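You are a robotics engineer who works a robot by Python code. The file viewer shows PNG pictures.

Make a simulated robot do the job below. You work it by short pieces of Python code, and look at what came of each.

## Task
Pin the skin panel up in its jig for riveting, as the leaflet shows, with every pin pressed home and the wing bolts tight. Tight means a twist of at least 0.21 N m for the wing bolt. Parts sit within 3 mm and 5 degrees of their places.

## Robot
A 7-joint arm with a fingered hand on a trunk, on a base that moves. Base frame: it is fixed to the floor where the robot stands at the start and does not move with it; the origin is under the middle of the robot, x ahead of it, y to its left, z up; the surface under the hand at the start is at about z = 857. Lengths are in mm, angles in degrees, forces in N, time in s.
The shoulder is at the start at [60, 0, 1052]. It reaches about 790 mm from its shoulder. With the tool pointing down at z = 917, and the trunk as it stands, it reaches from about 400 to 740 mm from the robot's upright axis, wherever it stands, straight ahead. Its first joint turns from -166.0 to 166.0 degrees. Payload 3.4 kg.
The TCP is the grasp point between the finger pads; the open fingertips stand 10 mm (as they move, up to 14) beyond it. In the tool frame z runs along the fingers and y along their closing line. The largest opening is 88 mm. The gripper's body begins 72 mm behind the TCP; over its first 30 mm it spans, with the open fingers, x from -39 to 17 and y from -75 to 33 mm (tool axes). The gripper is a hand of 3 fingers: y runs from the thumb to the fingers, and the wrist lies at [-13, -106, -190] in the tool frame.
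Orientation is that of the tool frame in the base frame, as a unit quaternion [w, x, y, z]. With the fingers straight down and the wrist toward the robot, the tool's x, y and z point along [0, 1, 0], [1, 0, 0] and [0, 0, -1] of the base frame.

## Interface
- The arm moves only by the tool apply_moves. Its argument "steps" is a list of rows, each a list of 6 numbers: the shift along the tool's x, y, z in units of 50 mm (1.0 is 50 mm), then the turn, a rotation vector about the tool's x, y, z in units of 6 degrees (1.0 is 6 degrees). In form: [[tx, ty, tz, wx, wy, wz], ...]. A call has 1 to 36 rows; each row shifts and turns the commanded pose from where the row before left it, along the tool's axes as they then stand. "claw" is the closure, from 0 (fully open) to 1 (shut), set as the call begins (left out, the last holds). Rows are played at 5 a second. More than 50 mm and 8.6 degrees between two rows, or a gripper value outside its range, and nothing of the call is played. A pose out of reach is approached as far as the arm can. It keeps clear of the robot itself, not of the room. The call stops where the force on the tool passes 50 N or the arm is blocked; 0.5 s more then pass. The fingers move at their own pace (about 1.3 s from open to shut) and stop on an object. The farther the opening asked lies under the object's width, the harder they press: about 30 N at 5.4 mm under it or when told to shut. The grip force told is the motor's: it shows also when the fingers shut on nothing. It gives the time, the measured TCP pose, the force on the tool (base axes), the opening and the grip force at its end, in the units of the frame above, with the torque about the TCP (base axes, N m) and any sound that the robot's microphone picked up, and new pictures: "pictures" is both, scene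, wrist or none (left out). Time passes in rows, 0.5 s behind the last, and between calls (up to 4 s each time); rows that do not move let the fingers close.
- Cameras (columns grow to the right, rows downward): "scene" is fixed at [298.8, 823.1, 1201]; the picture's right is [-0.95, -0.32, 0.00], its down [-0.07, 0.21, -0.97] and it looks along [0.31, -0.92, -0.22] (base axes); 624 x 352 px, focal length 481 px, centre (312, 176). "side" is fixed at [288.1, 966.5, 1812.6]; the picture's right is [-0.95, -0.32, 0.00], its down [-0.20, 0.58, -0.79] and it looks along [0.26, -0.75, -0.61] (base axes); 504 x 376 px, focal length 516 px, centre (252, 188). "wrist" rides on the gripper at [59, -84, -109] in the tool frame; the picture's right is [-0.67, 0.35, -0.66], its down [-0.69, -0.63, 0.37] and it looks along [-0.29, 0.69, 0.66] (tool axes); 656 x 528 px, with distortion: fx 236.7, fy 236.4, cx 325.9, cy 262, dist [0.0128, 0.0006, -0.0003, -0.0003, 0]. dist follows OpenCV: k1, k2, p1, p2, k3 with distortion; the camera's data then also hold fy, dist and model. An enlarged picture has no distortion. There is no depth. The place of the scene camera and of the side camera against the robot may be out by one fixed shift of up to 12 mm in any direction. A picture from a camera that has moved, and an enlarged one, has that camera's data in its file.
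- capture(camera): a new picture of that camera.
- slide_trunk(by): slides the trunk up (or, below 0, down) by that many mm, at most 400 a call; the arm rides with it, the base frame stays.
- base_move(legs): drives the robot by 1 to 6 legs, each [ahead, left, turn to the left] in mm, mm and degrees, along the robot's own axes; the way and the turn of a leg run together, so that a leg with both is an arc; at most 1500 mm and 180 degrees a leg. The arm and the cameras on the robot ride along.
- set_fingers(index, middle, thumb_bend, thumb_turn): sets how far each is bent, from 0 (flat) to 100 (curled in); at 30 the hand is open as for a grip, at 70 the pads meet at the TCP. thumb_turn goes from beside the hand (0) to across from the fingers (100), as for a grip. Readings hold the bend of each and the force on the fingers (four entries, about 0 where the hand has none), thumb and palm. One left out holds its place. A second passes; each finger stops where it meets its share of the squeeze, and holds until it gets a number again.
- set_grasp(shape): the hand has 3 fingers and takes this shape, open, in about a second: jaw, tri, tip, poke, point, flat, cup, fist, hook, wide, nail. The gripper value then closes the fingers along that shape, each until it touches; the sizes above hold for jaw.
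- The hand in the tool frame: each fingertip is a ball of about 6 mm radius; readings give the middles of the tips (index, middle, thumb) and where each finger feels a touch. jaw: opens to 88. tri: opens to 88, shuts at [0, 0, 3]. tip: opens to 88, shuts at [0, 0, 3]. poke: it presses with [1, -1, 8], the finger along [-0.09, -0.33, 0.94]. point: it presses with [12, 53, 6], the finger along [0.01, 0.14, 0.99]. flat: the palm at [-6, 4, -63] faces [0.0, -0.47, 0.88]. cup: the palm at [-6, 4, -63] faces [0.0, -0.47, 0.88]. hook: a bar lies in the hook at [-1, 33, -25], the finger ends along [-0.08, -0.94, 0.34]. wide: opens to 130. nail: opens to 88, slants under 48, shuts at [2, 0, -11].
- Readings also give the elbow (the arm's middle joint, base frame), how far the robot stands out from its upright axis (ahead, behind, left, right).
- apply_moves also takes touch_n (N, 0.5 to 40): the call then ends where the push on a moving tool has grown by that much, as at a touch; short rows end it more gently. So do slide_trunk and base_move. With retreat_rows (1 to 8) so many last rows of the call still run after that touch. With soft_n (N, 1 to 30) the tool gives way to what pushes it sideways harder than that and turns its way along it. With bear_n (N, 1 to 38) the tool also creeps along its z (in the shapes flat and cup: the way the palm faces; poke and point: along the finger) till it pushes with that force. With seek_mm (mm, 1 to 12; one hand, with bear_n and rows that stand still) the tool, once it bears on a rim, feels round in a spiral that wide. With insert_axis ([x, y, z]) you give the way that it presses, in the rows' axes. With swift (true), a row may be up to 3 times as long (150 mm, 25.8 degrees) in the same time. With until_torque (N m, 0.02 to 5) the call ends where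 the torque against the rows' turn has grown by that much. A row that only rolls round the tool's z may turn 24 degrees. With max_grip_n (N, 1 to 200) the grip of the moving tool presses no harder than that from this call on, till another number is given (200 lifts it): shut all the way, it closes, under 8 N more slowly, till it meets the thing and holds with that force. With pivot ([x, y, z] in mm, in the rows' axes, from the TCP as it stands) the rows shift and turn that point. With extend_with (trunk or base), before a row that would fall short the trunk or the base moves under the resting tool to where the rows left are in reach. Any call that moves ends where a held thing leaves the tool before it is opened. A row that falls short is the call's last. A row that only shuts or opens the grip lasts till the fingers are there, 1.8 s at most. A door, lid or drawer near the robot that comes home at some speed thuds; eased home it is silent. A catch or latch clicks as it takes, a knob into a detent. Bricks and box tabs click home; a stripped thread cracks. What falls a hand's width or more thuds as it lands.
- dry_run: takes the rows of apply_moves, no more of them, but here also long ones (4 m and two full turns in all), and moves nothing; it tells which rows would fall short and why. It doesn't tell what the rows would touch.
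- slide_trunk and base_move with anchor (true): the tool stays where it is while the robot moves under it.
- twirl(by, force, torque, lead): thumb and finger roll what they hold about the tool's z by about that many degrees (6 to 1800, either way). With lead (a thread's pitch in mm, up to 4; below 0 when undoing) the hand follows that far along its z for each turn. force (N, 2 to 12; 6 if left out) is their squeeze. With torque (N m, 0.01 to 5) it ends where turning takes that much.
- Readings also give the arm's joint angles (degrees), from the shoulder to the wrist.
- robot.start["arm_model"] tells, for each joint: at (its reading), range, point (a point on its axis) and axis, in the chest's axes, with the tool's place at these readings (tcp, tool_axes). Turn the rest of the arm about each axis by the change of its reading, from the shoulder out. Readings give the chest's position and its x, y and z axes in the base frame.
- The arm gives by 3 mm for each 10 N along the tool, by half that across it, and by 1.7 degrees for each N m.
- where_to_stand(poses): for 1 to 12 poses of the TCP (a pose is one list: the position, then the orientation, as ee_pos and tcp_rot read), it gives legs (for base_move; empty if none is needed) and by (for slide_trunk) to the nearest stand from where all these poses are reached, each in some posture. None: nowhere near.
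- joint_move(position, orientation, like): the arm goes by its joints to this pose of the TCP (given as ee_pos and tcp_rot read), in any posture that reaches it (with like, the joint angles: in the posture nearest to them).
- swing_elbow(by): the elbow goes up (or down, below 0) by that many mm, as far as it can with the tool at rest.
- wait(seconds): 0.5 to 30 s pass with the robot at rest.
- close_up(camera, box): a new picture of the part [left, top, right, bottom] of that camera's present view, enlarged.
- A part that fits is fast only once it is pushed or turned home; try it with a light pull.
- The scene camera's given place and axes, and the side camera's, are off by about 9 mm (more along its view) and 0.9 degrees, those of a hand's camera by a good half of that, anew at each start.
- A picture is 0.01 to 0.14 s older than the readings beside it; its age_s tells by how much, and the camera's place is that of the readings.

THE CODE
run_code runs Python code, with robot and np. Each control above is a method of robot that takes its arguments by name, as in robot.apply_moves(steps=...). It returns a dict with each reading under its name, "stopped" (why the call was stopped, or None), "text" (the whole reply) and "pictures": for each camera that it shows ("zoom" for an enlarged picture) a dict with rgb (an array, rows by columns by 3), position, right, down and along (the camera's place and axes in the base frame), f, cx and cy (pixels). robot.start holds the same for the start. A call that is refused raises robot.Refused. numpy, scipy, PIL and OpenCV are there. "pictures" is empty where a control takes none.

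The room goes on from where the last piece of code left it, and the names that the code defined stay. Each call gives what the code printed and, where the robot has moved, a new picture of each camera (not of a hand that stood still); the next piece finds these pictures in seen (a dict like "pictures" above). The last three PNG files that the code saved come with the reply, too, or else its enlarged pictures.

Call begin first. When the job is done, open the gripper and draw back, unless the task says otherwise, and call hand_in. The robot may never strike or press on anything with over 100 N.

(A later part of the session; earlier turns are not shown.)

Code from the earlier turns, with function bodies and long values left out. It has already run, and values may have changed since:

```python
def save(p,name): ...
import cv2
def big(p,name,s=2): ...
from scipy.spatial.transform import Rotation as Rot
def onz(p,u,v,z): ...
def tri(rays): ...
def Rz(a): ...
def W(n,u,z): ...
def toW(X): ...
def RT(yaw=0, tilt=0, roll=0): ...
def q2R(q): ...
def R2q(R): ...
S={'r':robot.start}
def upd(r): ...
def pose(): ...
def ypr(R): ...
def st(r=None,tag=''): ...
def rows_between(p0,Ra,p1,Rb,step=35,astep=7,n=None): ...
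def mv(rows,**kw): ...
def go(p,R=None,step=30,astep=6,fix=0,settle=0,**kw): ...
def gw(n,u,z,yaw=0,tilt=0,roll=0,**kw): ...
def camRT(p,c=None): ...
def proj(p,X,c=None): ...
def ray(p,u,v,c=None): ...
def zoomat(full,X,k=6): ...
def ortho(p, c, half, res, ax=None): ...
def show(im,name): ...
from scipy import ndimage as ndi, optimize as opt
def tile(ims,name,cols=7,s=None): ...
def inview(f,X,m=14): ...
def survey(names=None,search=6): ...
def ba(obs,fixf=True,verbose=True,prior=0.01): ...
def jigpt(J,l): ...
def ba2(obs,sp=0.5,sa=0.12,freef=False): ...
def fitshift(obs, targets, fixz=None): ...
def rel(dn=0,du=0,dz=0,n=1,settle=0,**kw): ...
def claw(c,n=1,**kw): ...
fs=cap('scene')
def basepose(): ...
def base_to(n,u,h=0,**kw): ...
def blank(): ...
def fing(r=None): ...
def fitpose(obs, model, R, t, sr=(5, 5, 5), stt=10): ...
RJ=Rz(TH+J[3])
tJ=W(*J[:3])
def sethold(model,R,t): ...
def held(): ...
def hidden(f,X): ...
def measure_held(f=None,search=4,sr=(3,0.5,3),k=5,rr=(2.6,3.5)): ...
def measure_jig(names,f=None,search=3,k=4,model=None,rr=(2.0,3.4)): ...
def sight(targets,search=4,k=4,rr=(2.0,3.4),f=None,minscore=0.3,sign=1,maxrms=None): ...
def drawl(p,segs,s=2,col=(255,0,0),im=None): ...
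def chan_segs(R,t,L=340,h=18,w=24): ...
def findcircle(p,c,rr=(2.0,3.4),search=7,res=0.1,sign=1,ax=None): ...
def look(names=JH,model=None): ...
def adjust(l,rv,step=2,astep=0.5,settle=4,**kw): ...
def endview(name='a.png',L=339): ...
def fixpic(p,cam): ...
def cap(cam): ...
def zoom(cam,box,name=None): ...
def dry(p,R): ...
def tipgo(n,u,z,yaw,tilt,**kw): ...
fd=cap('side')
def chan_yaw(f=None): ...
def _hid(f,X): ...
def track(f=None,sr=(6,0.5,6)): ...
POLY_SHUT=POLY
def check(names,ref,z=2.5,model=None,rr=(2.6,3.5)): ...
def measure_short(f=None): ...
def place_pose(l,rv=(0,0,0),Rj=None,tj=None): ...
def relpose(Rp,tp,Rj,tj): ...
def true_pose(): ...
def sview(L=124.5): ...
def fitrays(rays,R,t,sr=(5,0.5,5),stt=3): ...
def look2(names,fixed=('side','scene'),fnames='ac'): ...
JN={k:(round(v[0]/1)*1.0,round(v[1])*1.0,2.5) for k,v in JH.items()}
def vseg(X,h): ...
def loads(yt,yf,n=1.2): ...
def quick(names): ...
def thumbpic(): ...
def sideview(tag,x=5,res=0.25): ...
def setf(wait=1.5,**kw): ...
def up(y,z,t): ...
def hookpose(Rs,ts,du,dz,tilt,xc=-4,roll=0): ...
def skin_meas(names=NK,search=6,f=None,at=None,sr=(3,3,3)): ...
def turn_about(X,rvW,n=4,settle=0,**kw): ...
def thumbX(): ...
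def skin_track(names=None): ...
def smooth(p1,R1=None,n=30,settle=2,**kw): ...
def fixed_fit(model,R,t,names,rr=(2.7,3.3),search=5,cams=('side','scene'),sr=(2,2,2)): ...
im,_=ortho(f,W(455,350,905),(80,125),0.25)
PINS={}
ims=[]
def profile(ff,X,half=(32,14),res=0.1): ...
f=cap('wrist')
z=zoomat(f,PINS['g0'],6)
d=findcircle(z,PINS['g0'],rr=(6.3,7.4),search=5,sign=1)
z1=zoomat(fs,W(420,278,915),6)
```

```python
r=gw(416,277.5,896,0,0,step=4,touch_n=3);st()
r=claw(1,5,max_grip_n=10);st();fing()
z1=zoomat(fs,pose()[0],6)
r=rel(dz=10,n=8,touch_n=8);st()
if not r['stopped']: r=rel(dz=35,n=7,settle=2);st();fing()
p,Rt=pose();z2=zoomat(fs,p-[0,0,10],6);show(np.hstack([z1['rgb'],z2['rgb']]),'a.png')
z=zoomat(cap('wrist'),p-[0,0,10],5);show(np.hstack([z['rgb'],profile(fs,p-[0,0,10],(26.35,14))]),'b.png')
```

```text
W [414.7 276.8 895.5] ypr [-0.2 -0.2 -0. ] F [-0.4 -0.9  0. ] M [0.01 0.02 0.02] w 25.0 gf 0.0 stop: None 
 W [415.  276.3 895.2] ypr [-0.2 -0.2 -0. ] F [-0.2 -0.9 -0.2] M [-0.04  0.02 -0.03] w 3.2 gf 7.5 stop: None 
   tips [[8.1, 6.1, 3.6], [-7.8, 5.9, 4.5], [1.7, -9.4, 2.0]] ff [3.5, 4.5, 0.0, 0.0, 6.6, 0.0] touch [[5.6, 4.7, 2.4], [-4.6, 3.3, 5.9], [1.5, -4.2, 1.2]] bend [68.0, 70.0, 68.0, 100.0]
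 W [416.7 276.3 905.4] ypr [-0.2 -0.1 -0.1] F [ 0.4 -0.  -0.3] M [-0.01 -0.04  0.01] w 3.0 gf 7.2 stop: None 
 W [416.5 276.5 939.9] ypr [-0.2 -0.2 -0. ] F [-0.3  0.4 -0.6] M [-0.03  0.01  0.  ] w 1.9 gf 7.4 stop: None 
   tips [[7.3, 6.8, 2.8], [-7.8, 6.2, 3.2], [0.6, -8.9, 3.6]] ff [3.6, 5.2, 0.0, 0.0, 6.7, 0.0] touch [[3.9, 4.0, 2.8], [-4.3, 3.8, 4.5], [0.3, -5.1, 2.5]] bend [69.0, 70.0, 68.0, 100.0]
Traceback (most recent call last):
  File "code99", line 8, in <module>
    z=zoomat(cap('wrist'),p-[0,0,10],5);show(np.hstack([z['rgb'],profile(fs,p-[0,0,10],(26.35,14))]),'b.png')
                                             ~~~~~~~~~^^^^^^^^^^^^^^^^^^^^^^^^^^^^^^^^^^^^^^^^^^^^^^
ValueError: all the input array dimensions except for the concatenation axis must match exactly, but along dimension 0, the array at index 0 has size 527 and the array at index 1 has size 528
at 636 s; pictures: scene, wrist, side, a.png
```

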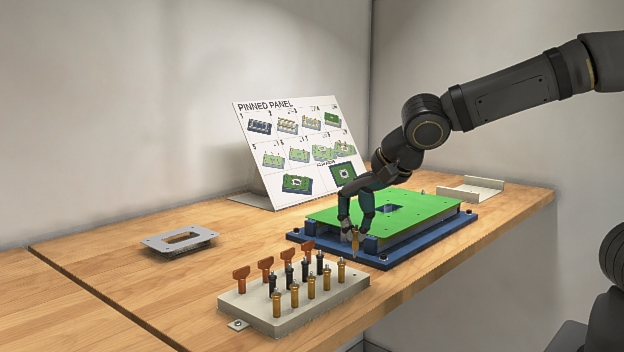

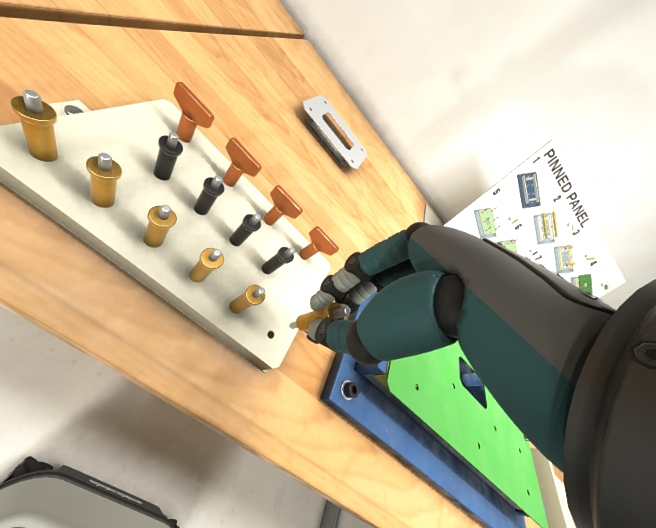

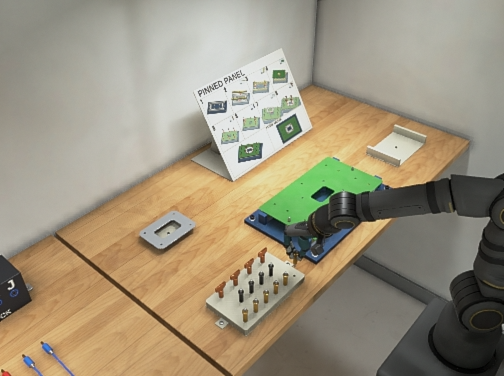

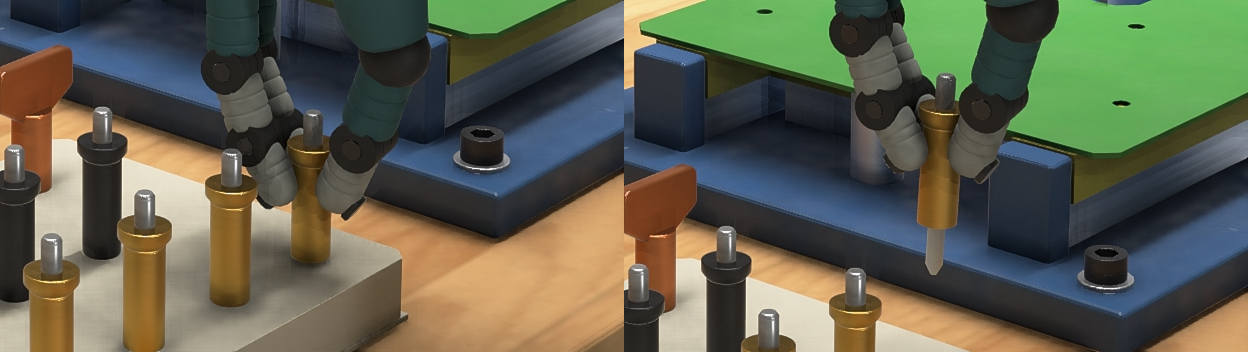

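```python
SKL=np.array([0.27,-0.34,4.66])
def hole(k): return tJ+RJ@(np.array([JN[k][0],JN[k][1],0])+SKL)
PROF_PIN=[(-13,-7.5,2.5),(1,11,5.5)]
def axis_view(z,b,a,prof,search=6,tiltmax=12,res=0.1):
    # b: point on axis (shoulder), a: unit axis (up). Returns two rays' plane constraints
    o,_,_=camRT(z);v=b-o;v/=np.linalg.norm(v);left=np.cross(a,v);left/=np.linalg.norm(left)
    h0=min(p[0] for p in prof)-6;h1=max(p[1] for p in prof)+4;hc=(h0+h1)/2;hw=search+12
    im,X=ortho(z,b+a*hc,((h1-h0)/2,hw),res,(a,left))
    g=ndi.gaussian_filter(im.astype(np.float32),(4,1.2,0));G=np.linalg.norm(np.gradient(g,axis=1),axis=2)
    G=G/(G+np.percentile(G,85)+0.5)
    hs=np.concatenate([np.arange(p[0],p[1],0.5) for p in prof]);rs=np.concatenate([np.full(len(np.arange(p[0],p[1],0.5)),p[2]) for p in prof])
    wt=np.concatenate([np.full(len(np.arange(p[0],p[1],0.5)),1/len(np.arange(p[0],p[1],0.5))) for p in prof]);wt/=wt.sum()
    I=(h1-hs)/res
    def sc(cs,ms):
        C=cs[:,None,None]+ms[None,:,None]*hs
        II=np.broadcast_to(I,C.shape)
        return ((ndi.map_coordinates(G,[II,(hw-C-rs)/res],order=1)+ndi.map_coordinates(G,[II,(hw-C+rs)/res],order=1))*wt).sum(2)/2
    cs=np.arange(-search,search,0.1);ms=np.tan(np.radians(np.arange(-tiltmax,tiltmax,0.4)))
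    s=sc(cs,ms);i,j=np.unravel_index(s.argmax(),s.shape)
    cs=cs[i]+np.arange(-.2,.2,0.02);ms=ms[j]+np.arange(-.01,.01,0.001);s=sc(cs,ms);i,j=np.unravel_index(s.argmax(),s.shape);c,m=cs[i],ms[j]
    vis=im.copy()
    for p in prof:
        for sg in (-1,1): cv2.line(vis,(int((hw-c-m*p[0]+sg*p[2])/res),int((h1-p[0])/res)),(int((hw-c-m*p[1]+sg*p[2])/res),int((h1-p[1])/res)),(255,0,0),1)
    cv2.line(vis,(0,int(h1/res)),(30,int(h1/res)),(255,0,0),1)
    P0=b+left*c;P1=b+a*10+left*(c+10*m);n=np.cross(P0-o,P1-o);n/=np.linalg.norm(n)
    return dict(n=n,o=o,score=s[i,j],vis=vis,c=c,m=m)
rel(dz=25,n=2)
X=hole('B3');go(X+[0,0,62],RT(),step=25);go(X+[0,0,45],RT(),step=8,settle=2);st();fing()
p,Rt=pose();b=p+Rt@np.array([0,0,23.]);a=np.array([0,0,1.])
ims=[]
for ff in (fs,fd,cap('wrist')):
    z=zoomat(ff,b,6);d=axis_view(z,b,a,PROF_PIN);print(ff['cam'],round(d['c'],2),round(np.degrees(d['m']),1),round(d['score'],2));ims.append(d['vis'])
show(np.hstack(ims),'a.png')
```

```text
W [ 607.3 -128.   948.3] ypr [ 0.2 -0.  -0.3] F [-0.3 -1.   0.9] M [0.01 0.03 0.02] w 1.6 gf 6.9 stop: None 
   tips [[7.3, 6.8, 2.8], [-7.3, 4.8, 3.6], [0.5, -9.0, 2.1]] ff [6.1, 7.2, 0.0, 0.0, 7.1, 0.0] touch [[5.6, 5.2, 2.7], [-4.4, 3.1, 3.9], [-0.3, -5.5, 3.0]] bend [69.0, 70.0, 68.0, 100.0]
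scene 1.76 -1.1 0.88
side 1.9 -1.1 0.69
wrist 1.4 -2.0 0.58
at 643 s; pictures: scene, wrist, side, a.png
```

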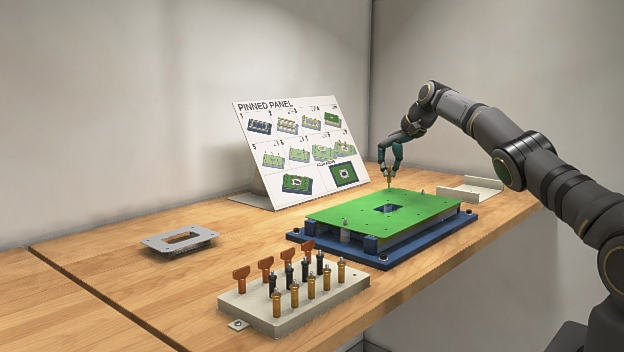

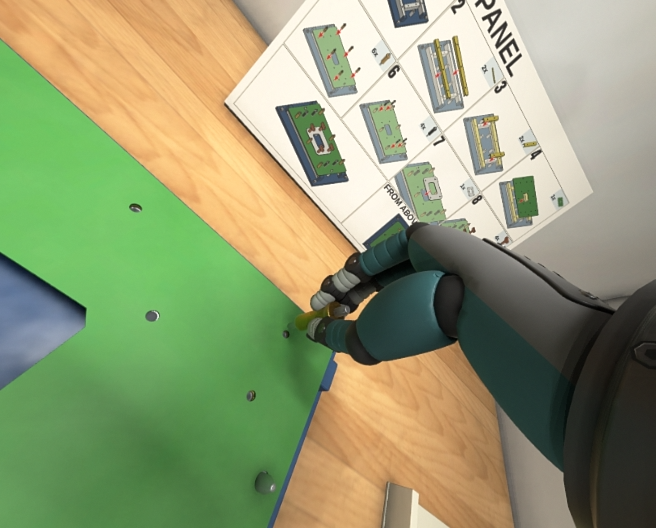

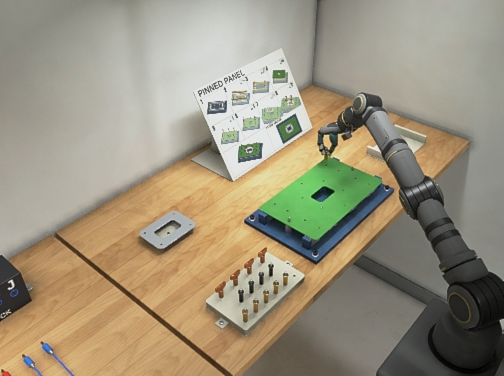

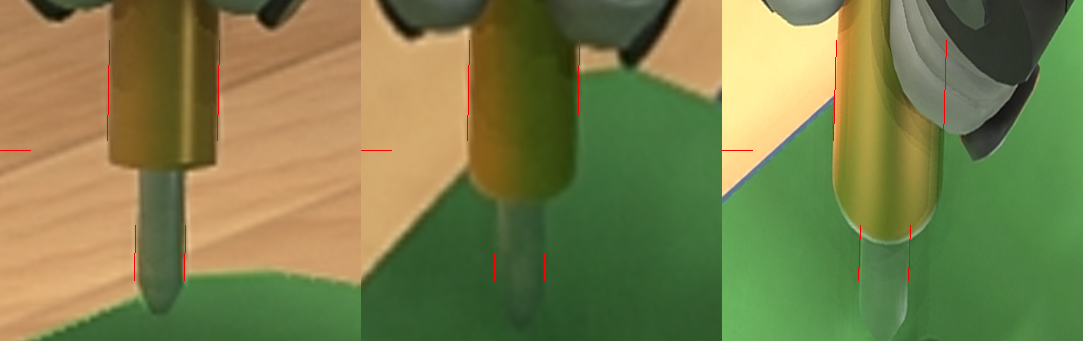

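```python
print(S['r']['joint angles'],toW(S['r']['elbow']))
go(X+[0,0,47],RT(37),step=8,astep=4,settle=2);st();fing();print(S['r']['joint angles'],toW(S['r']['elbow']))
p,Rt=pose();b=p+Rt@np.array([0,0,24.3]);ims=[]
for ff in (fs,fd,cap('wrist')):
    z=zoomat(ff,b+[0,0,10],6);d=axis_view(z,b,a,[(-12,-7.5,2.35),(1,11,5.35),(35,40,2.7)]);print(ff['cam'],round(d['c'],2),round(np.degrees(d['m']),1),round(d['score'],2));ims.append(d['vis'])
show(np.hstack(ims),'a.png')
```

```text
[25.7, 62.4, -28.1, 17.9, 46.3, 70.9, -36.2] [ 248.39   18.51 1047.6 ]
 W [ 606.7 -127.9  947.4] ypr [ 0.8 -0.  -0.3] F [-0.2  0.9 -0.9] M [-0.02  0.   -0.02] w 1.6 gf 7.2 stop: None 
   tips [[6.7, 5.8, 2.7], [-7.3, 4.8, 3.6], [0.5, -9.0, 2.1]] ff [5.8, 6.9, 0.0, 0.0, 6.9, 0.1] touch [[5.5, 4.4, 3.8], [-3.2, 4.7, 3.5], [0.7, -4.6, 2.8]] bend [70.0, 70.0, 68.0, 100.0]
[26.4, 63.3, -27.8, 16.1, 46.4, 71.7, -36.2] [ 247.71   13.27 1040.4 ]
scene 1.66 -1.1 0.83
side 1.78 -1.3 0.55
wrist 1.54 -2.6 0.57
at 644 s; pictures: scene, wrist, side, a.png
```

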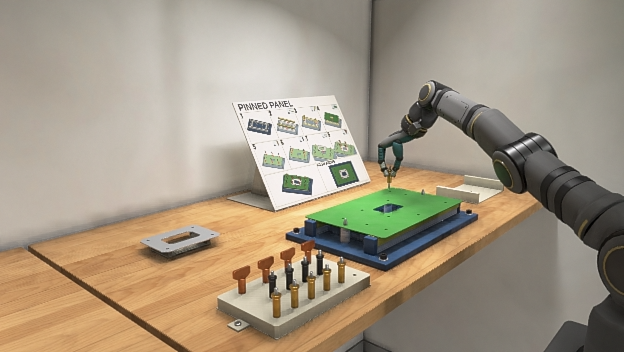

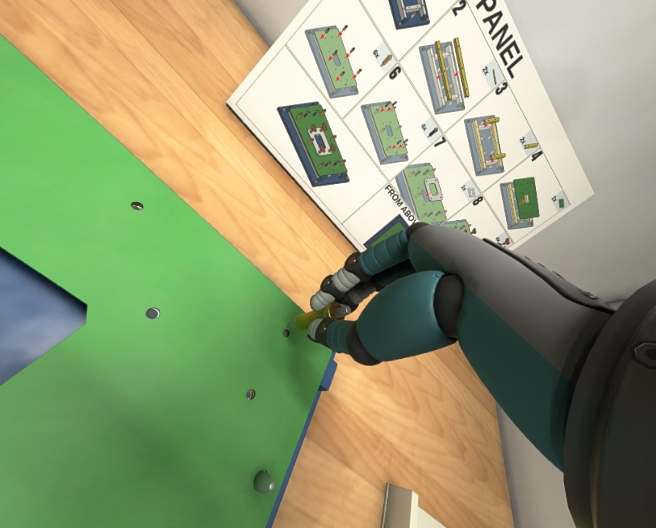

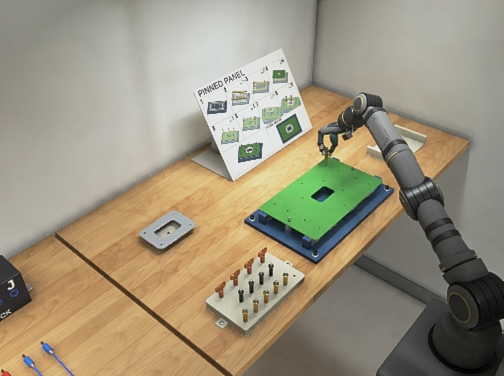

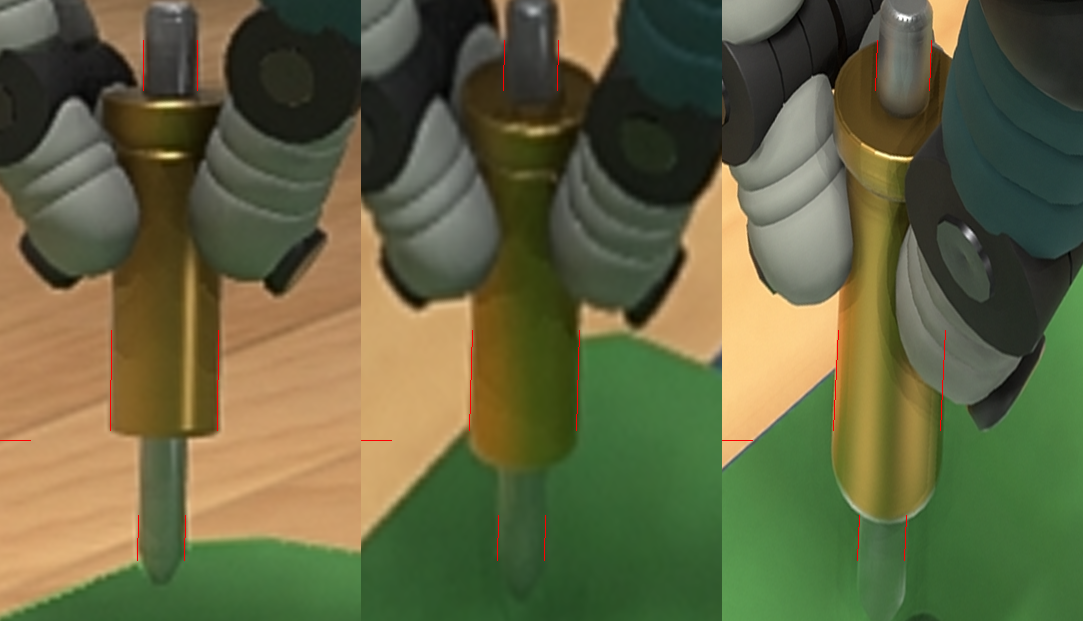

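```python
_go=go
def go(p,R=None,**kw):
    R=pose()[1] if R is None else R
    r=_go(p,R,**kw);p1,R1=pose()
    e=np.linalg.norm(p1-p);ea=np.degrees(Rot.from_matrix(R1.T@R).magnitude())
    if not r['stopped'] and (e>7 or ea>2.5) and 'bear_n' not in kw: raise RuntimeError('fell short %.1f mm %.1f deg'%(e,ea))
    return r
gw(540,-90,990,0,0,step=15);print(S['r']['joint angles'],toW(S['r']['elbow']))
base_to(40,40,anchor=True);st();print(S['r']['joint angles'],toW(S['r']['elbow']))
go(X+[0,0,70],RT(37),step=15,astep=4);go(X+[0,0,45],RT(37),step=8,astep=4,settle=2);st();fing();print(S['r']['joint angles'],toW(S['r']['elbow']))
def pin_measure(k,b,a,prof,refs=None,cams=('scene','side','wrist'),verbose=True,search=5):
    # true axis of the held pin (fixed-camera frame); b,a: guesses
    f=cap('wrist');cands=sorted([n for n in JN if n not in FILLED],key=lambda n:np.linalg.norm(hole(n)-hole(k)))
    T={n:hole(n) for n in cands if inview(f,hole(n),25) and not _hid(f,hole(n))};T=dict(list(T.items())[:4])
    o=sight(T,f=f,rr=(2.8,3.15),search=3.5,k=3,minscore=0.4)
    sh=fitshift(o,T,fixz=None if len(o)>=3 else 0)[0] if len(o) else np.zeros(3)
    pl=[];ims=[]
    for cam in cams:
        ff={'side':fd,'scene':fs,'wrist':f}[cam];off=sh if cam=='wrist' else 0
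        z=zoomat(ff,b+off+a*10,6);d=axis_view(z,b+off,a,prof,search=search);d['o']=d['o']-off;d['cam']=cam;pl.append(d);ims.append(d['vis'])
    def res(x):
        o_=[]
        for d in pl:
            for h in (-12,35): o_.append(d['n']@(np.array([x[0]+x[2]*h,x[1]+x[3]*h,b[2]+h])-d['o'])/(0.3 if d['cam']=='side' else 0.15))
        return np.array(o_)
    r=opt.least_squares(res,[b[0],b[1],0,0],loss='soft_l1');x=r.x
    b2=np.array([x[0],x[1],b[2]]);a2=np.array([x[2],x[3],1]);a2/=np.linalg.norm(a2)
    S['pinvis']=cv2.resize(np.hstack(ims),None,fx=0.5,fy=0.5,interpolation=cv2.INTER_AREA)
    if verbose: print('pin tip-hole',toW(b2-15*a2-hole(k)),'tilt n,u',np.degrees(toW(a2)[:2]),'scores',[round(d['score'],2) for d in pl],'res',np.abs(r.fun).max().round(1),'refs',len(o),'sh',toW(sh))
    return b2,a2,sh
FILLED=set();POLY=POLY_SHUT
PROF_PIN=[(-12,-7.5,2.35),(1,11,5.35),(35,40,2.7)]
p,Rt=pose();b,a,sh=pin_measure('B3',p+Rt@np.array([0,0,24.]),np.array([0,0,1.]),PROF_PIN);show(S['pinvis'],'a.png')
```

```text
[9.3, 32.3, -34.7, 64.8, 44.2, 61.0, -47.5] [ 191.77   92.55 1159.7 ]
base [38.6 39.5  0. ] None
 W [539.2 -86.7 990.5] ypr [-0.2 -0.1  0.2] F [-0.1  1.7  0.6] M [ 0.04 -0.01  0.  ] w 2.4 gf 6.9 stop: None 
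[-10.9, 4.7, -35.7, 98.2, 23.9, 45.9, -35.5] [ 154.52   28.53 1209.8 ]
 W [ 605.7 -130.1  946. ] ypr [37.2 -0.1 -0.1] F [-0.3 -1.1  1.5] M [0.03 0.07 0.03] w 2.9 gf 7.0 stop: None 
   tips [[6.7, 5.8, 2.7], [-7.9, 5.0, 2.4], [0.5, -9.0, 2.1]] ff [5.8, 6.7, 0.0, 0.0, 6.8, 0.0] touch [[4.0, 4.0, 3.2], [-5.3, 2.9, 3.6], [-0.7, -3.0, 2.8]] bend [70.0, 70.0, 68.0, 100.0]
[15.2, 38.5, -25.2, 60.8, 52.1, 75.7, -81.3] [ 274.64  -22.75 1136.8 ]
pin tip-hole [-1.26  1.94  5.83] tilt n,u [ 3.32 -2.48] scores [np.float64(0.79), np.float64(0.59), np.float64(0.55)] res 0.5 refs 4 sh [-1.1  -0.95 -1.13]
at 654 s; pictures: scene, wrist, side, a.png
```

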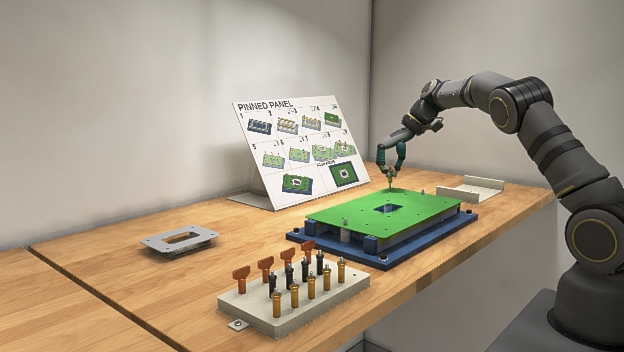

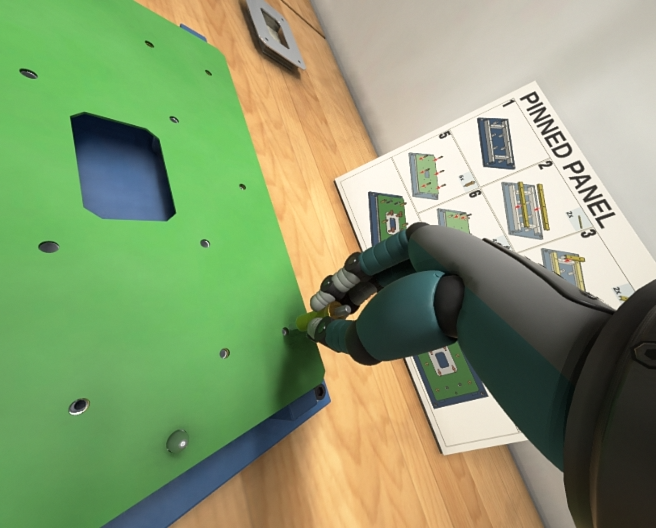

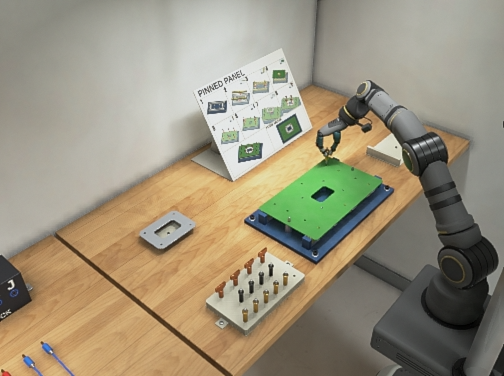

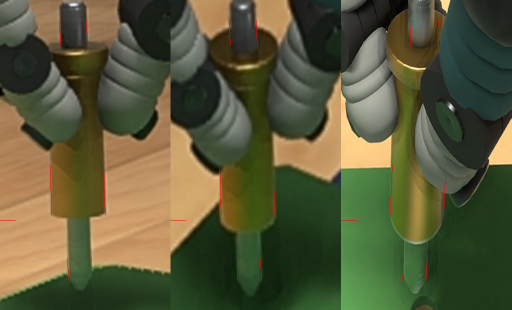

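```python
def pin_align(k,b,a,sh,gap,L=15,target=None,**kw):
    tip=b-L*a;ax=np.cross(a,[0,0,1.]);Q=Rot.from_rotvec(ax/max(np.linalg.norm(ax),1e-9)*np.arcsin(np.linalg.norm(ax))).as_matrix()
    p,R=pose();tgt=(hole(k) if target is None else target)+[0,0,gap]
    pn=tgt+sh+Q@(p-sh-tip)
    r=go(pn,Q@R,step=2,astep=1.2,settle=2,**kw)
    return tgt+[0,0,L],np.array([0,0,1.])
b,a=pin_align('B3',b,a,sh,3);b,a,sh=pin_measure('B3',b,a,PROF_PIN)
e=hole('B3')-(b-15*a)
if np.linalg.norm(e[:2])<1.5:
    w=toW(e);rel(w[0],w[1],-1.5,n=1)
    r=rel(dz=-12,n=12,touch_n=3);st();fing()
p=pose()[0];z1=zoomat(fs,p-[0,0,12],6);z2=zoomat(cap('wrist'),p-[0,0,20],6);show(np.hstack([z1['rgb'],z2['rgb'][88:440]]),'a.png')
```

```text
pin tip-hole [-0.07  0.82  3.  ] tilt n,u [-0.47  0.65] scores [np.float64(0.77), np.float64(0.56), np.float64(0.63)] res 0.3 refs 4 sh [ 0.19  0.19 -0.62]
STOPPED stopped in row 11: the force on the tool changed by as much as was asked; the commanded pose now lies on the row's line, as far along as the tool got
 W [ 604.4 -128.8  935.8] ypr [37.3  1.2 -4. ] F [-0.1 -0.5  0.5] M [ 0.   -0.06  0.01] w 2.8 gf 9.5 stop: stopped in row 11: the force on the tool changed by as much as was asked; the commanded pose now lies on the row's line, as far along as the tool got 
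   tips [[5.9, 6.9, 3.2], [-7.0, 5.3, 2.5], [0.8, -8.3, 1.6]] ff [8.6, 10.6, 0.1, 0.0, 8.9, 0.0] touch [[3.5, 5.1, 2.8], [-4.2, 3.4, 6.0], [0.7, -4.5, 1.8]] bend [70.0, 70.0, 68.0, 100.0]
at 658 s; pictures: scene, wrist, side, a.png
```

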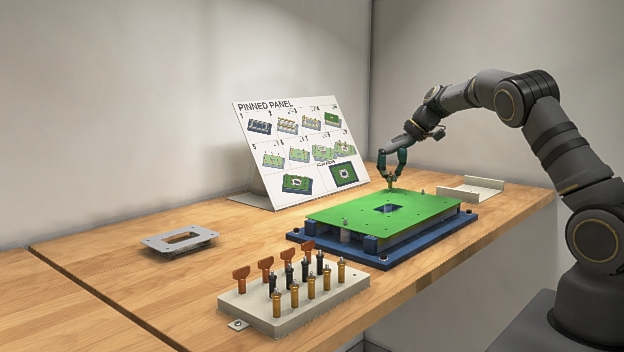

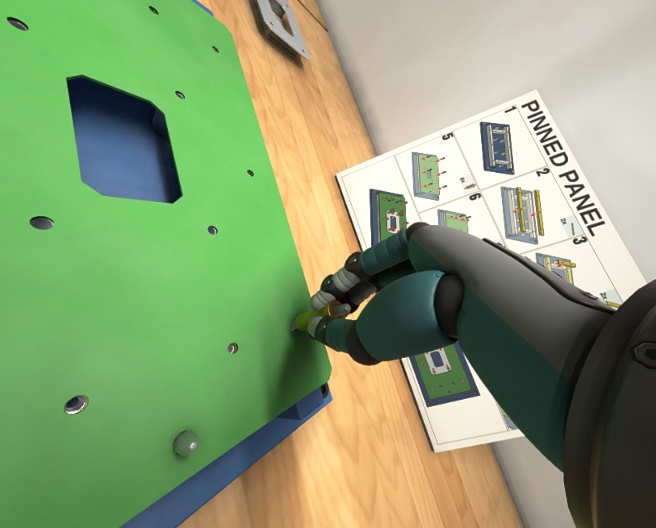

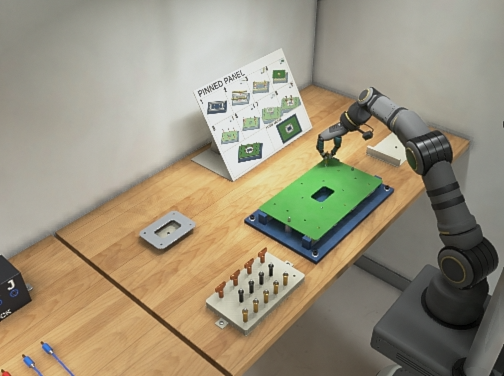

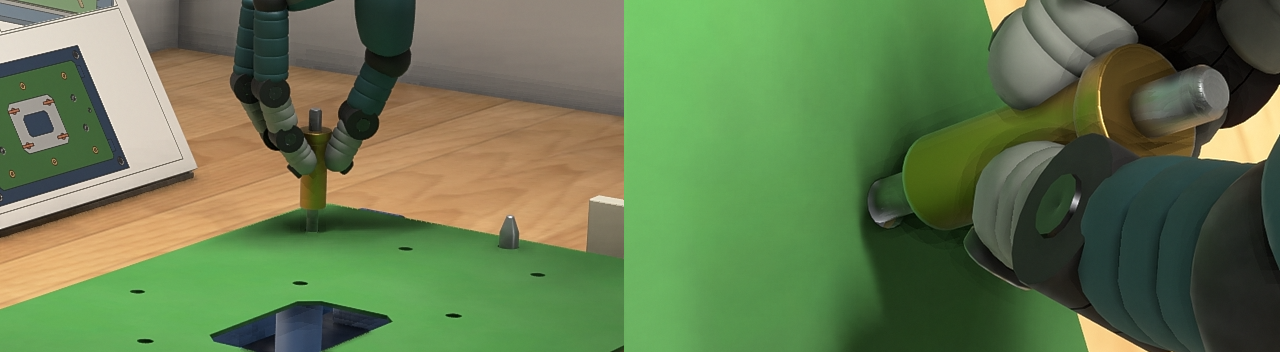

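```python
r=rel(dz=-14,n=14,touch_n=10);st();fing();print(r['text'][-300:])
p=pose()[0];z1=zoomat(fs,p-[0,0,12],6);z2=zoomat(cap('wrist'),p-[0,0,20],6);show(np.hstack([z1['rgb'],z2['rgb'][88:440]]),'a.png')
```

```text
STOPPED stopped in row 14: the force on the tool changed by as much as was asked; the commanded pose now lies on the row's line, as far along as the tool got
 W [ 605.9 -128.8  929.1] ypr [37.1  1.6 -4.1] F [-0.8  0.6  3. ] M [ 0.02 -0.   -0.03] w 1.4 gf 10.3 stop: stopped in row 14: the force on the tool changed by as much as was asked; the commanded pose now lies on the row's line, as far along as the tool got 
   tips [[7.2, 5.7, 3.3], [-7.0, 5.3, 2.5], [0.8, -8.3, 1.6]] ff [8.2, 9.2, 0.1, 0.0, 9.3, 0.1] touch [[4.8, 5.2, 2.4], [-3.4, 3.5, 5.2], [-0.4, -3.7, 2.7]] bend [69.0, 70.0, 68.0, 100.0]
0, 264.0, 279.0, 294.0]
chest position: [53.3, 22.9, 953.7]
chest axes: [[0.9262, -0.3771, 0.0003], [0.3771, 0.9262, -0.0002], [-0.0002, 0.0003, 1.0]]
stopped in row 14: the force on the tool changed by as much as was asked; the commanded pose now lies on the row's line, as far along as the tool got
at 662 s; pictures: scene, wrist, side, a.png
```

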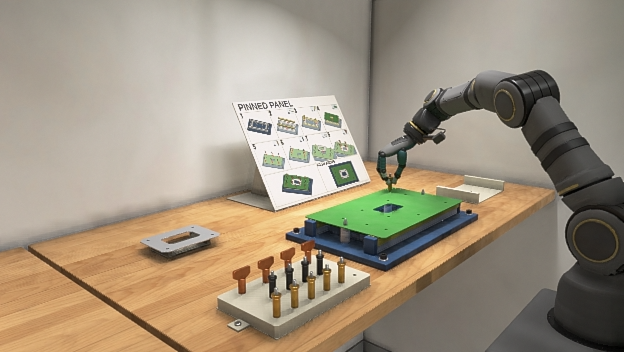

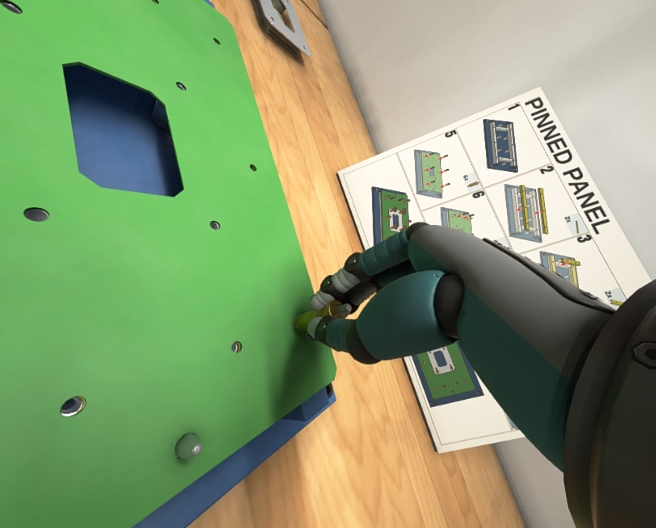

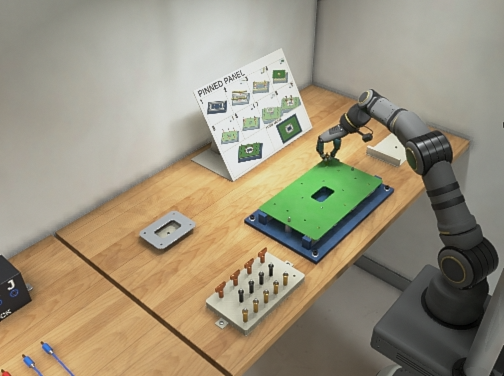

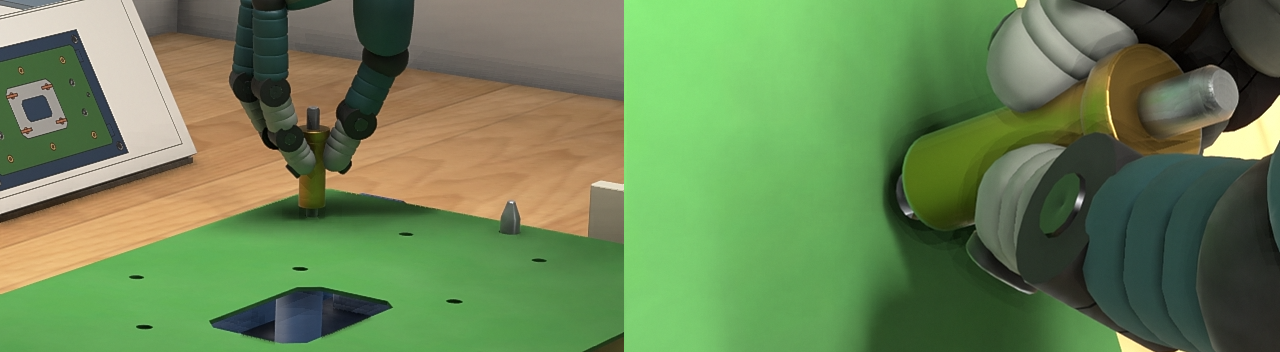

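```python
def extra(r):
    known={'stopped','text','clock','ee_pos','tcp_rot','ft_force','moment','grip_width','grasp_force','shape','bend','finger forces','fingertips','touch','joint angles','elbow','trunk travel left (down, up)','robot x, y, heading','stands out','chest position','chest axes','pictures',"joints allow a turn about the tool's z of"}
    return {k:v for k,v in r.items() if k not in known}
mv([[0]*6]*3,max_grip_n=22)
for i in range(10):
    r=rel(dz=-1.5,n=2,settle=2);print(round(r['ee_pos'][2],1),toW(r['ft_force']).round(1),r['finger forces'],extra(r))
    if r['ft_force'][2]>22 or r['stopped'] or extra(r): break
print(r['text'])
p=pose()[0];z1=zoomat(fs,p-[0,0,12],6);z2=zoomat(cap('wrist'),p-[0,0,20],6);show(np.hstack([z1['rgb'],z2['rgb'][88:440]]),'a.png')
```

```text
927.4 [-4.4 -2.8  1.8] [13.7, 15.3, 0.1, 0.1, 18.1, 0.0] {'mean force': [-4.39, -1.1, 2.54]}
clock: 663.7
ee_pos: [510.1, -348.9, 927.4]
tcp_rot: [0.033, 0.608, 0.793, -0.014]
ft_force: [-5.1, -0.9, 1.8]
mean force: [-4.39, -1.1, 2.54]
moment: [0.0, 0.12, -0.02]
grip_width: 0.1
grasp_force: 22.3
shape: tri
bend: [71.0, 72.0, 70.0, 100.0]
finger forces: [13.7, 15.3, 0.1, 0.1, 18.1, 0.0]
fingertips: [[7.5, 2.0, 1.9], [-8.9, -0.4, 0.6], [-0.2, -2.1, -0.4]]
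touch: [[4.5, 10.0, -9.2], [-7.0, 12.1, -5.9], [-0.3, 1.2, 1.2]]
joint angles: [14.0, 34.6, -24.3, 70.7, 52.7, 67.5, -88.0]
elbow: [241.2, -113.0, 1150.1]
joints allow a turn about the tool's z of: [160.0, -30.0]
trunk travel left (down, up): [-426.0, 164.0]
robot x, y, heading: [50.5, 22.3, -22.1]
stands out: [601.0, 264.0, 279.0, 296.0]
chest position: [52.9, 22.8, 953.9]
chest axes: [[0.9262, -0.3771, 0.0008], [0.3771, 0.9262, 0.0001], [-0.0007, 0.0002, 1.0]]
at 664 s; pictures: scene, wrist, side, a.png
```

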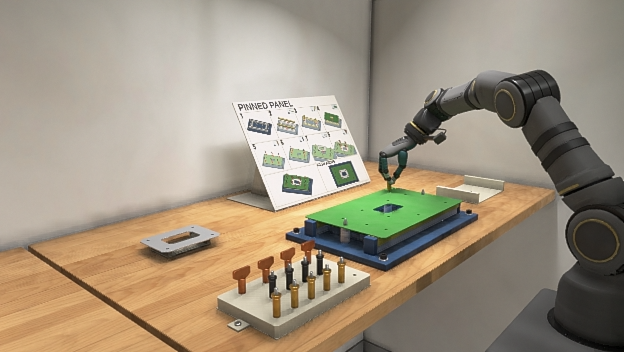

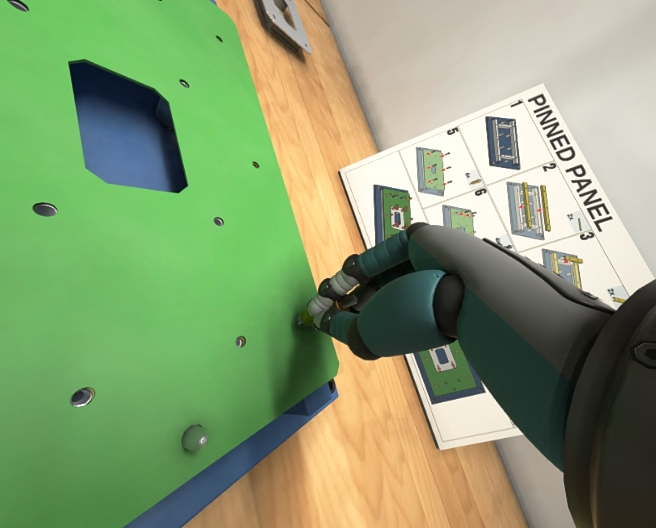

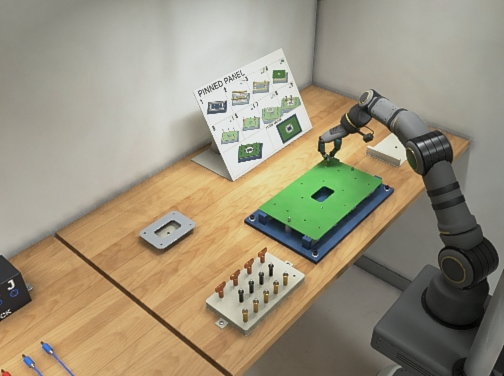

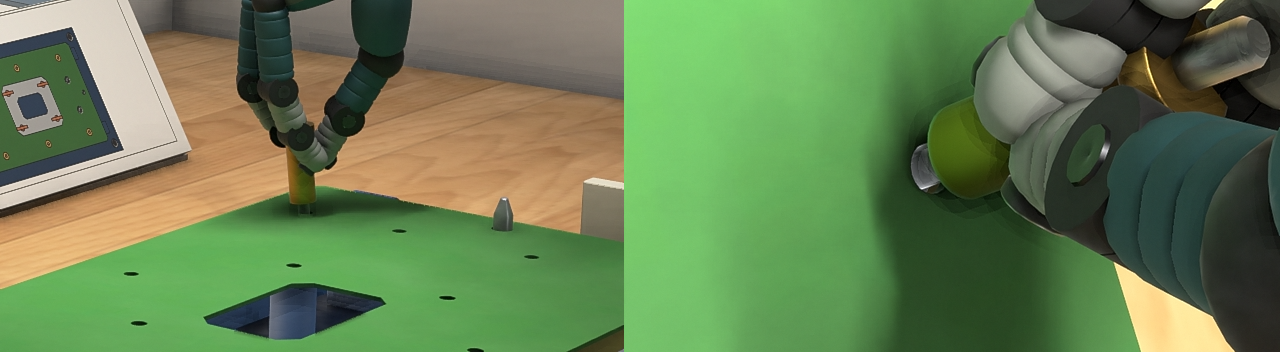

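```python
def extra(r):
    known={'mean force','stopped','text','clock','ee_pos','tcp_rot','ft_force','moment','grip_width','grasp_force','shape','bend','finger forces','fingertips','touch','joint angles','elbow','trunk travel left (down, up)','robot x, y, heading','stands out','chest position','chest axes','pictures',"joints allow a turn about the tool's z of"}
    return {k:v for k,v in r.items() if k not in known}
r=mv([[0]*6]*5,max_grip_n=6);st();fing()
p=pose()[0];z1=zoomat(fs,p-[0,0,12],6);z2=zoomat(cap('wrist'),p-[0,0,10],6);show(np.hstack([z1['rgb'],z2['rgb'][88:440]]),'a.png')
```

```text
W [ 603.9 -131.8  927.5] ypr [37.2  1.  -4. ] F [-3.9 -3.1  2. ] M [-0.04  0.09  0.01] w 0.1 gf 6.1 stop: None 
   tips [[8.0, 2.9, 2.3], [-7.9, 2.5, 2.1], [1.4, -3.2, 0.7]] ff [26.0, 27.4, 0.0, 0.0, 5.6, 0.0] touch [[6.2, 5.6, 4.6], [-4.3, 6.7, 5.1], [-0.2, 2.3, 2.4]] bend [71.0, 72.0, 72.0, 100.0]
at 665 s; pictures: scene, wrist, side, a.png
```

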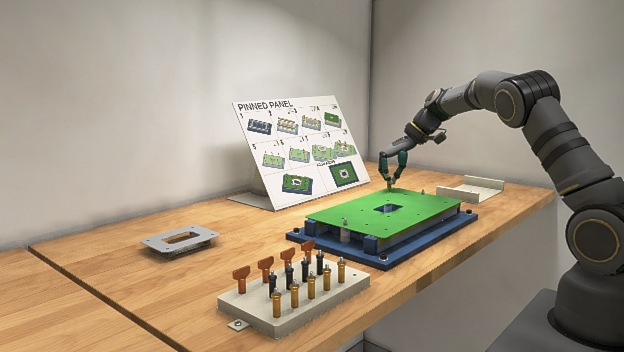

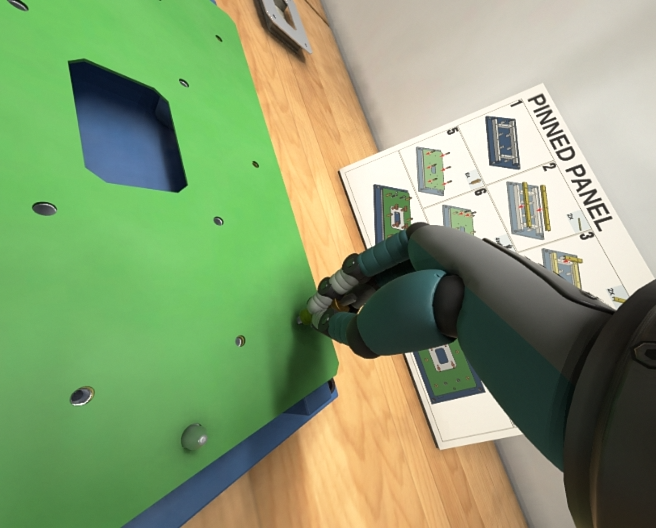

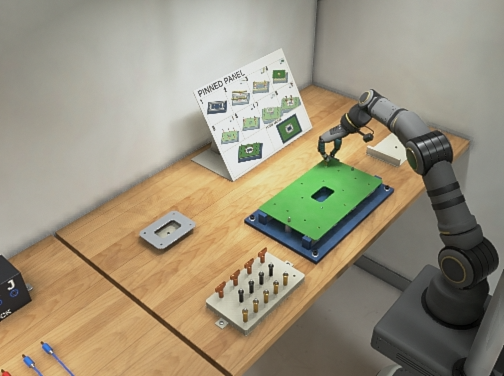

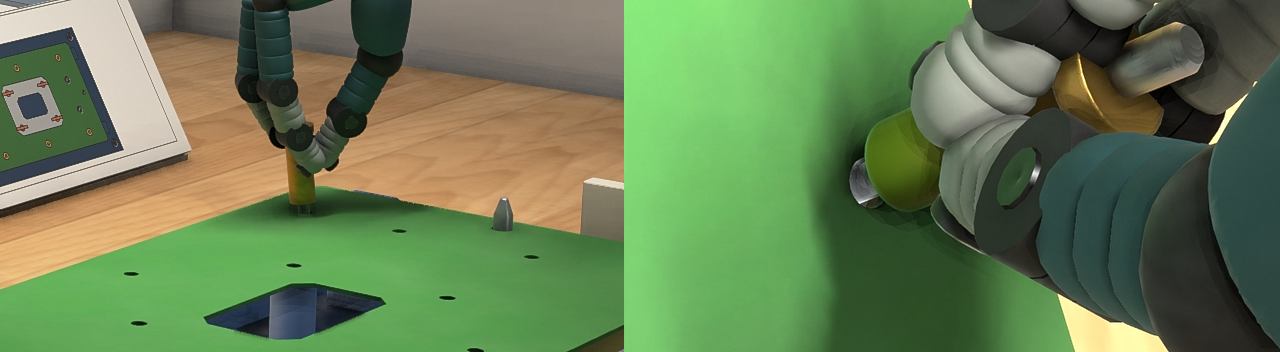

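```python
r=upd(robot.set_fingers(thumb_bend=58));st();fing()
r=upd(robot.set_fingers(middle=66));st();fing()
r=upd(robot.set_fingers(middle=58));st();fing()
p=pose()[0];z1=zoomat(fs,p-[0,0,12],6);z2=zoomat(cap('wrist'),p-[0,0,10],6);show(np.hstack([z1['rgb'],z2['rgb'][88:440]]),'a.png')
```

```text
W [ 604.1 -129.4  926.4] ypr [37.2  1.3 -3.9] F [-1.7 -1.3  1.7] M [-0.03 -0.01 -0.01] w 9.0 gf 6.6 stop: None 
   tips [[8.0, 2.9, 2.3], [-7.9, 1.4, 2.5], [-0.7, -20.8, 2.3]] ff [7.0, 6.0, 0.0, 0.1, 0.0, 0.0] touch [[5.8, 5.2, 5.4], [-5.1, 7.2, -0.7], None] bend [71.0, 72.0, 60.0, 100.0]
 W [ 604.3 -130.3  925.6] ypr [37.1  1.3 -4.1] F [ 0.3 -1.8  0. ] M [-0.01  0.02 -0.03] w 10.8 gf 2.4 stop: None 
   tips [[9.0, 2.1, 2.0], [-8.2, 3.6, 2.1], [-1.1, -21.2, 1.6]] ff [1.8, 2.9, 0.1, 0.0, 0.0, 0.0] touch [[7.7, 8.9, -9.2], [-5.3, 6.5, 1.4], None] bend [71.0, 71.0, 60.0, 100.0]
 W [ 604.5 -130.1  925.1] ypr [37.1  1.3 -4.1] F [-0.1 -1.9 -0.7] M [-0.   -0.02 -0.04] w 10.2 gf 3.4 stop: None 
   tips [[9.0, 2.1, 2.0], [-6.7, 5.2, 0.6], [-1.5, -20.2, 1.6]] ff [2.9, 4.1, 0.1, 0.1, 0.1, 0.1] touch [[7.4, 8.9, -9.2], [-4.5, 5.1, 2.7], None] bend [71.0, 71.0, 60.0, 100.0]
at 668 s; pictures: scene, wrist, side, a.png
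```

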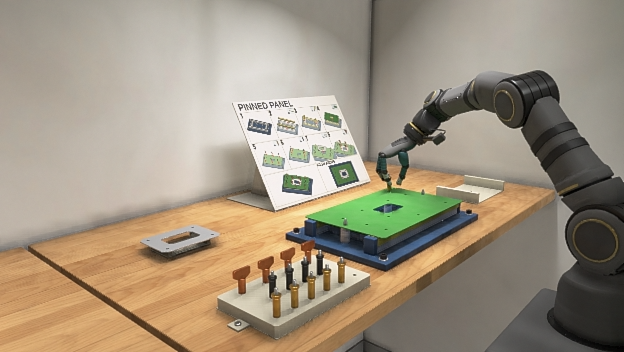

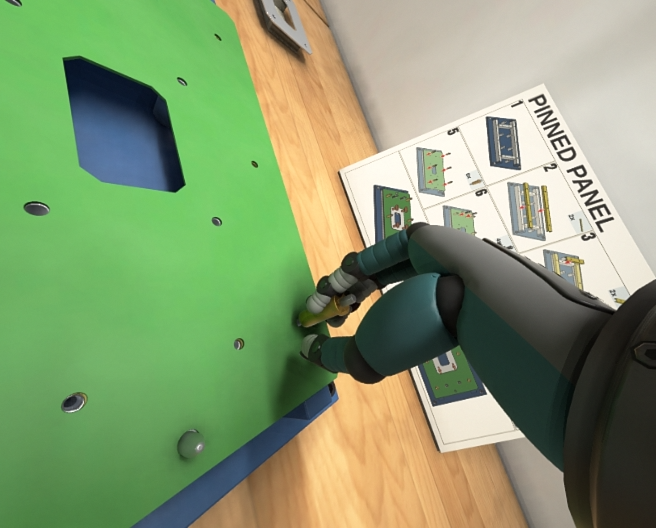

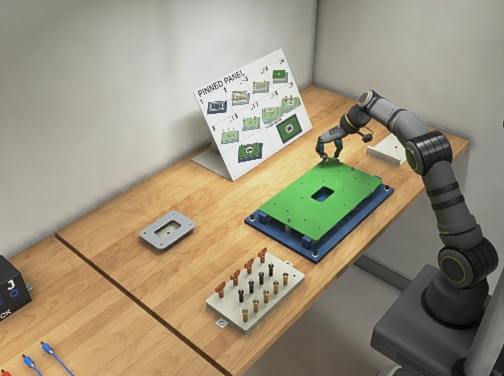

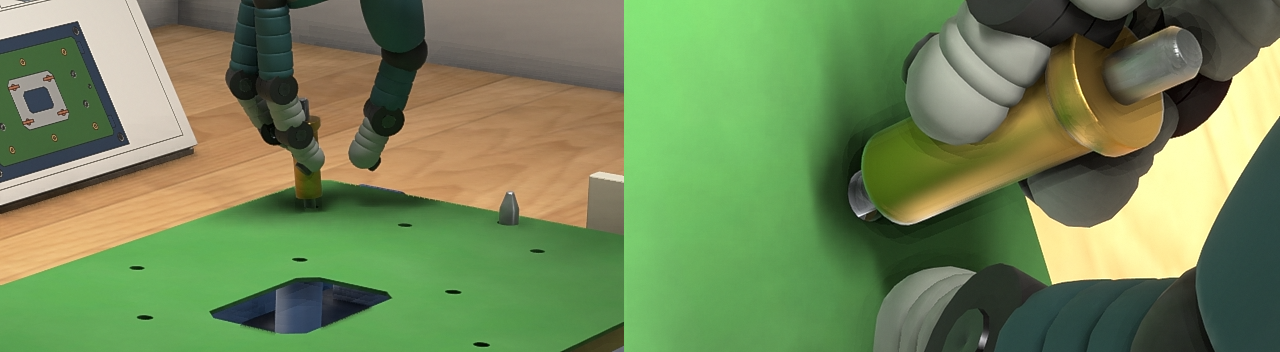

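```python
r=mv([[0]*6]*4,claw=0.68,max_grip_n=12);st();fing()
p=pose()[0];z1=zoomat(fs,p-[0,0,12],6);z2=zoomat(cap('wrist'),p-[0,0,10],6);show(np.hstack([z1['rgb'],z2['rgb'][88:440]]),'a.png')
```

```text
W [ 605.5 -129.1  926.4] ypr [37.2  1.4 -3.9] F [ 0.4  0.4 -0.4] M [-0.03 -0.    0.01] w 29.0 gf 0.0 stop: None 
   tips [[8.2, 19.7, 3.2], [-6.6, 20.2, 3.0], [0.4, -21.1, 1.9]] ff [0.1, 0.0, 0.0, 0.1, 0.1, 0.0] touch None bend [57.0, 57.0, 56.0, 100.0]
at 670 s; pictures: scene, wrist, side, a.png
```

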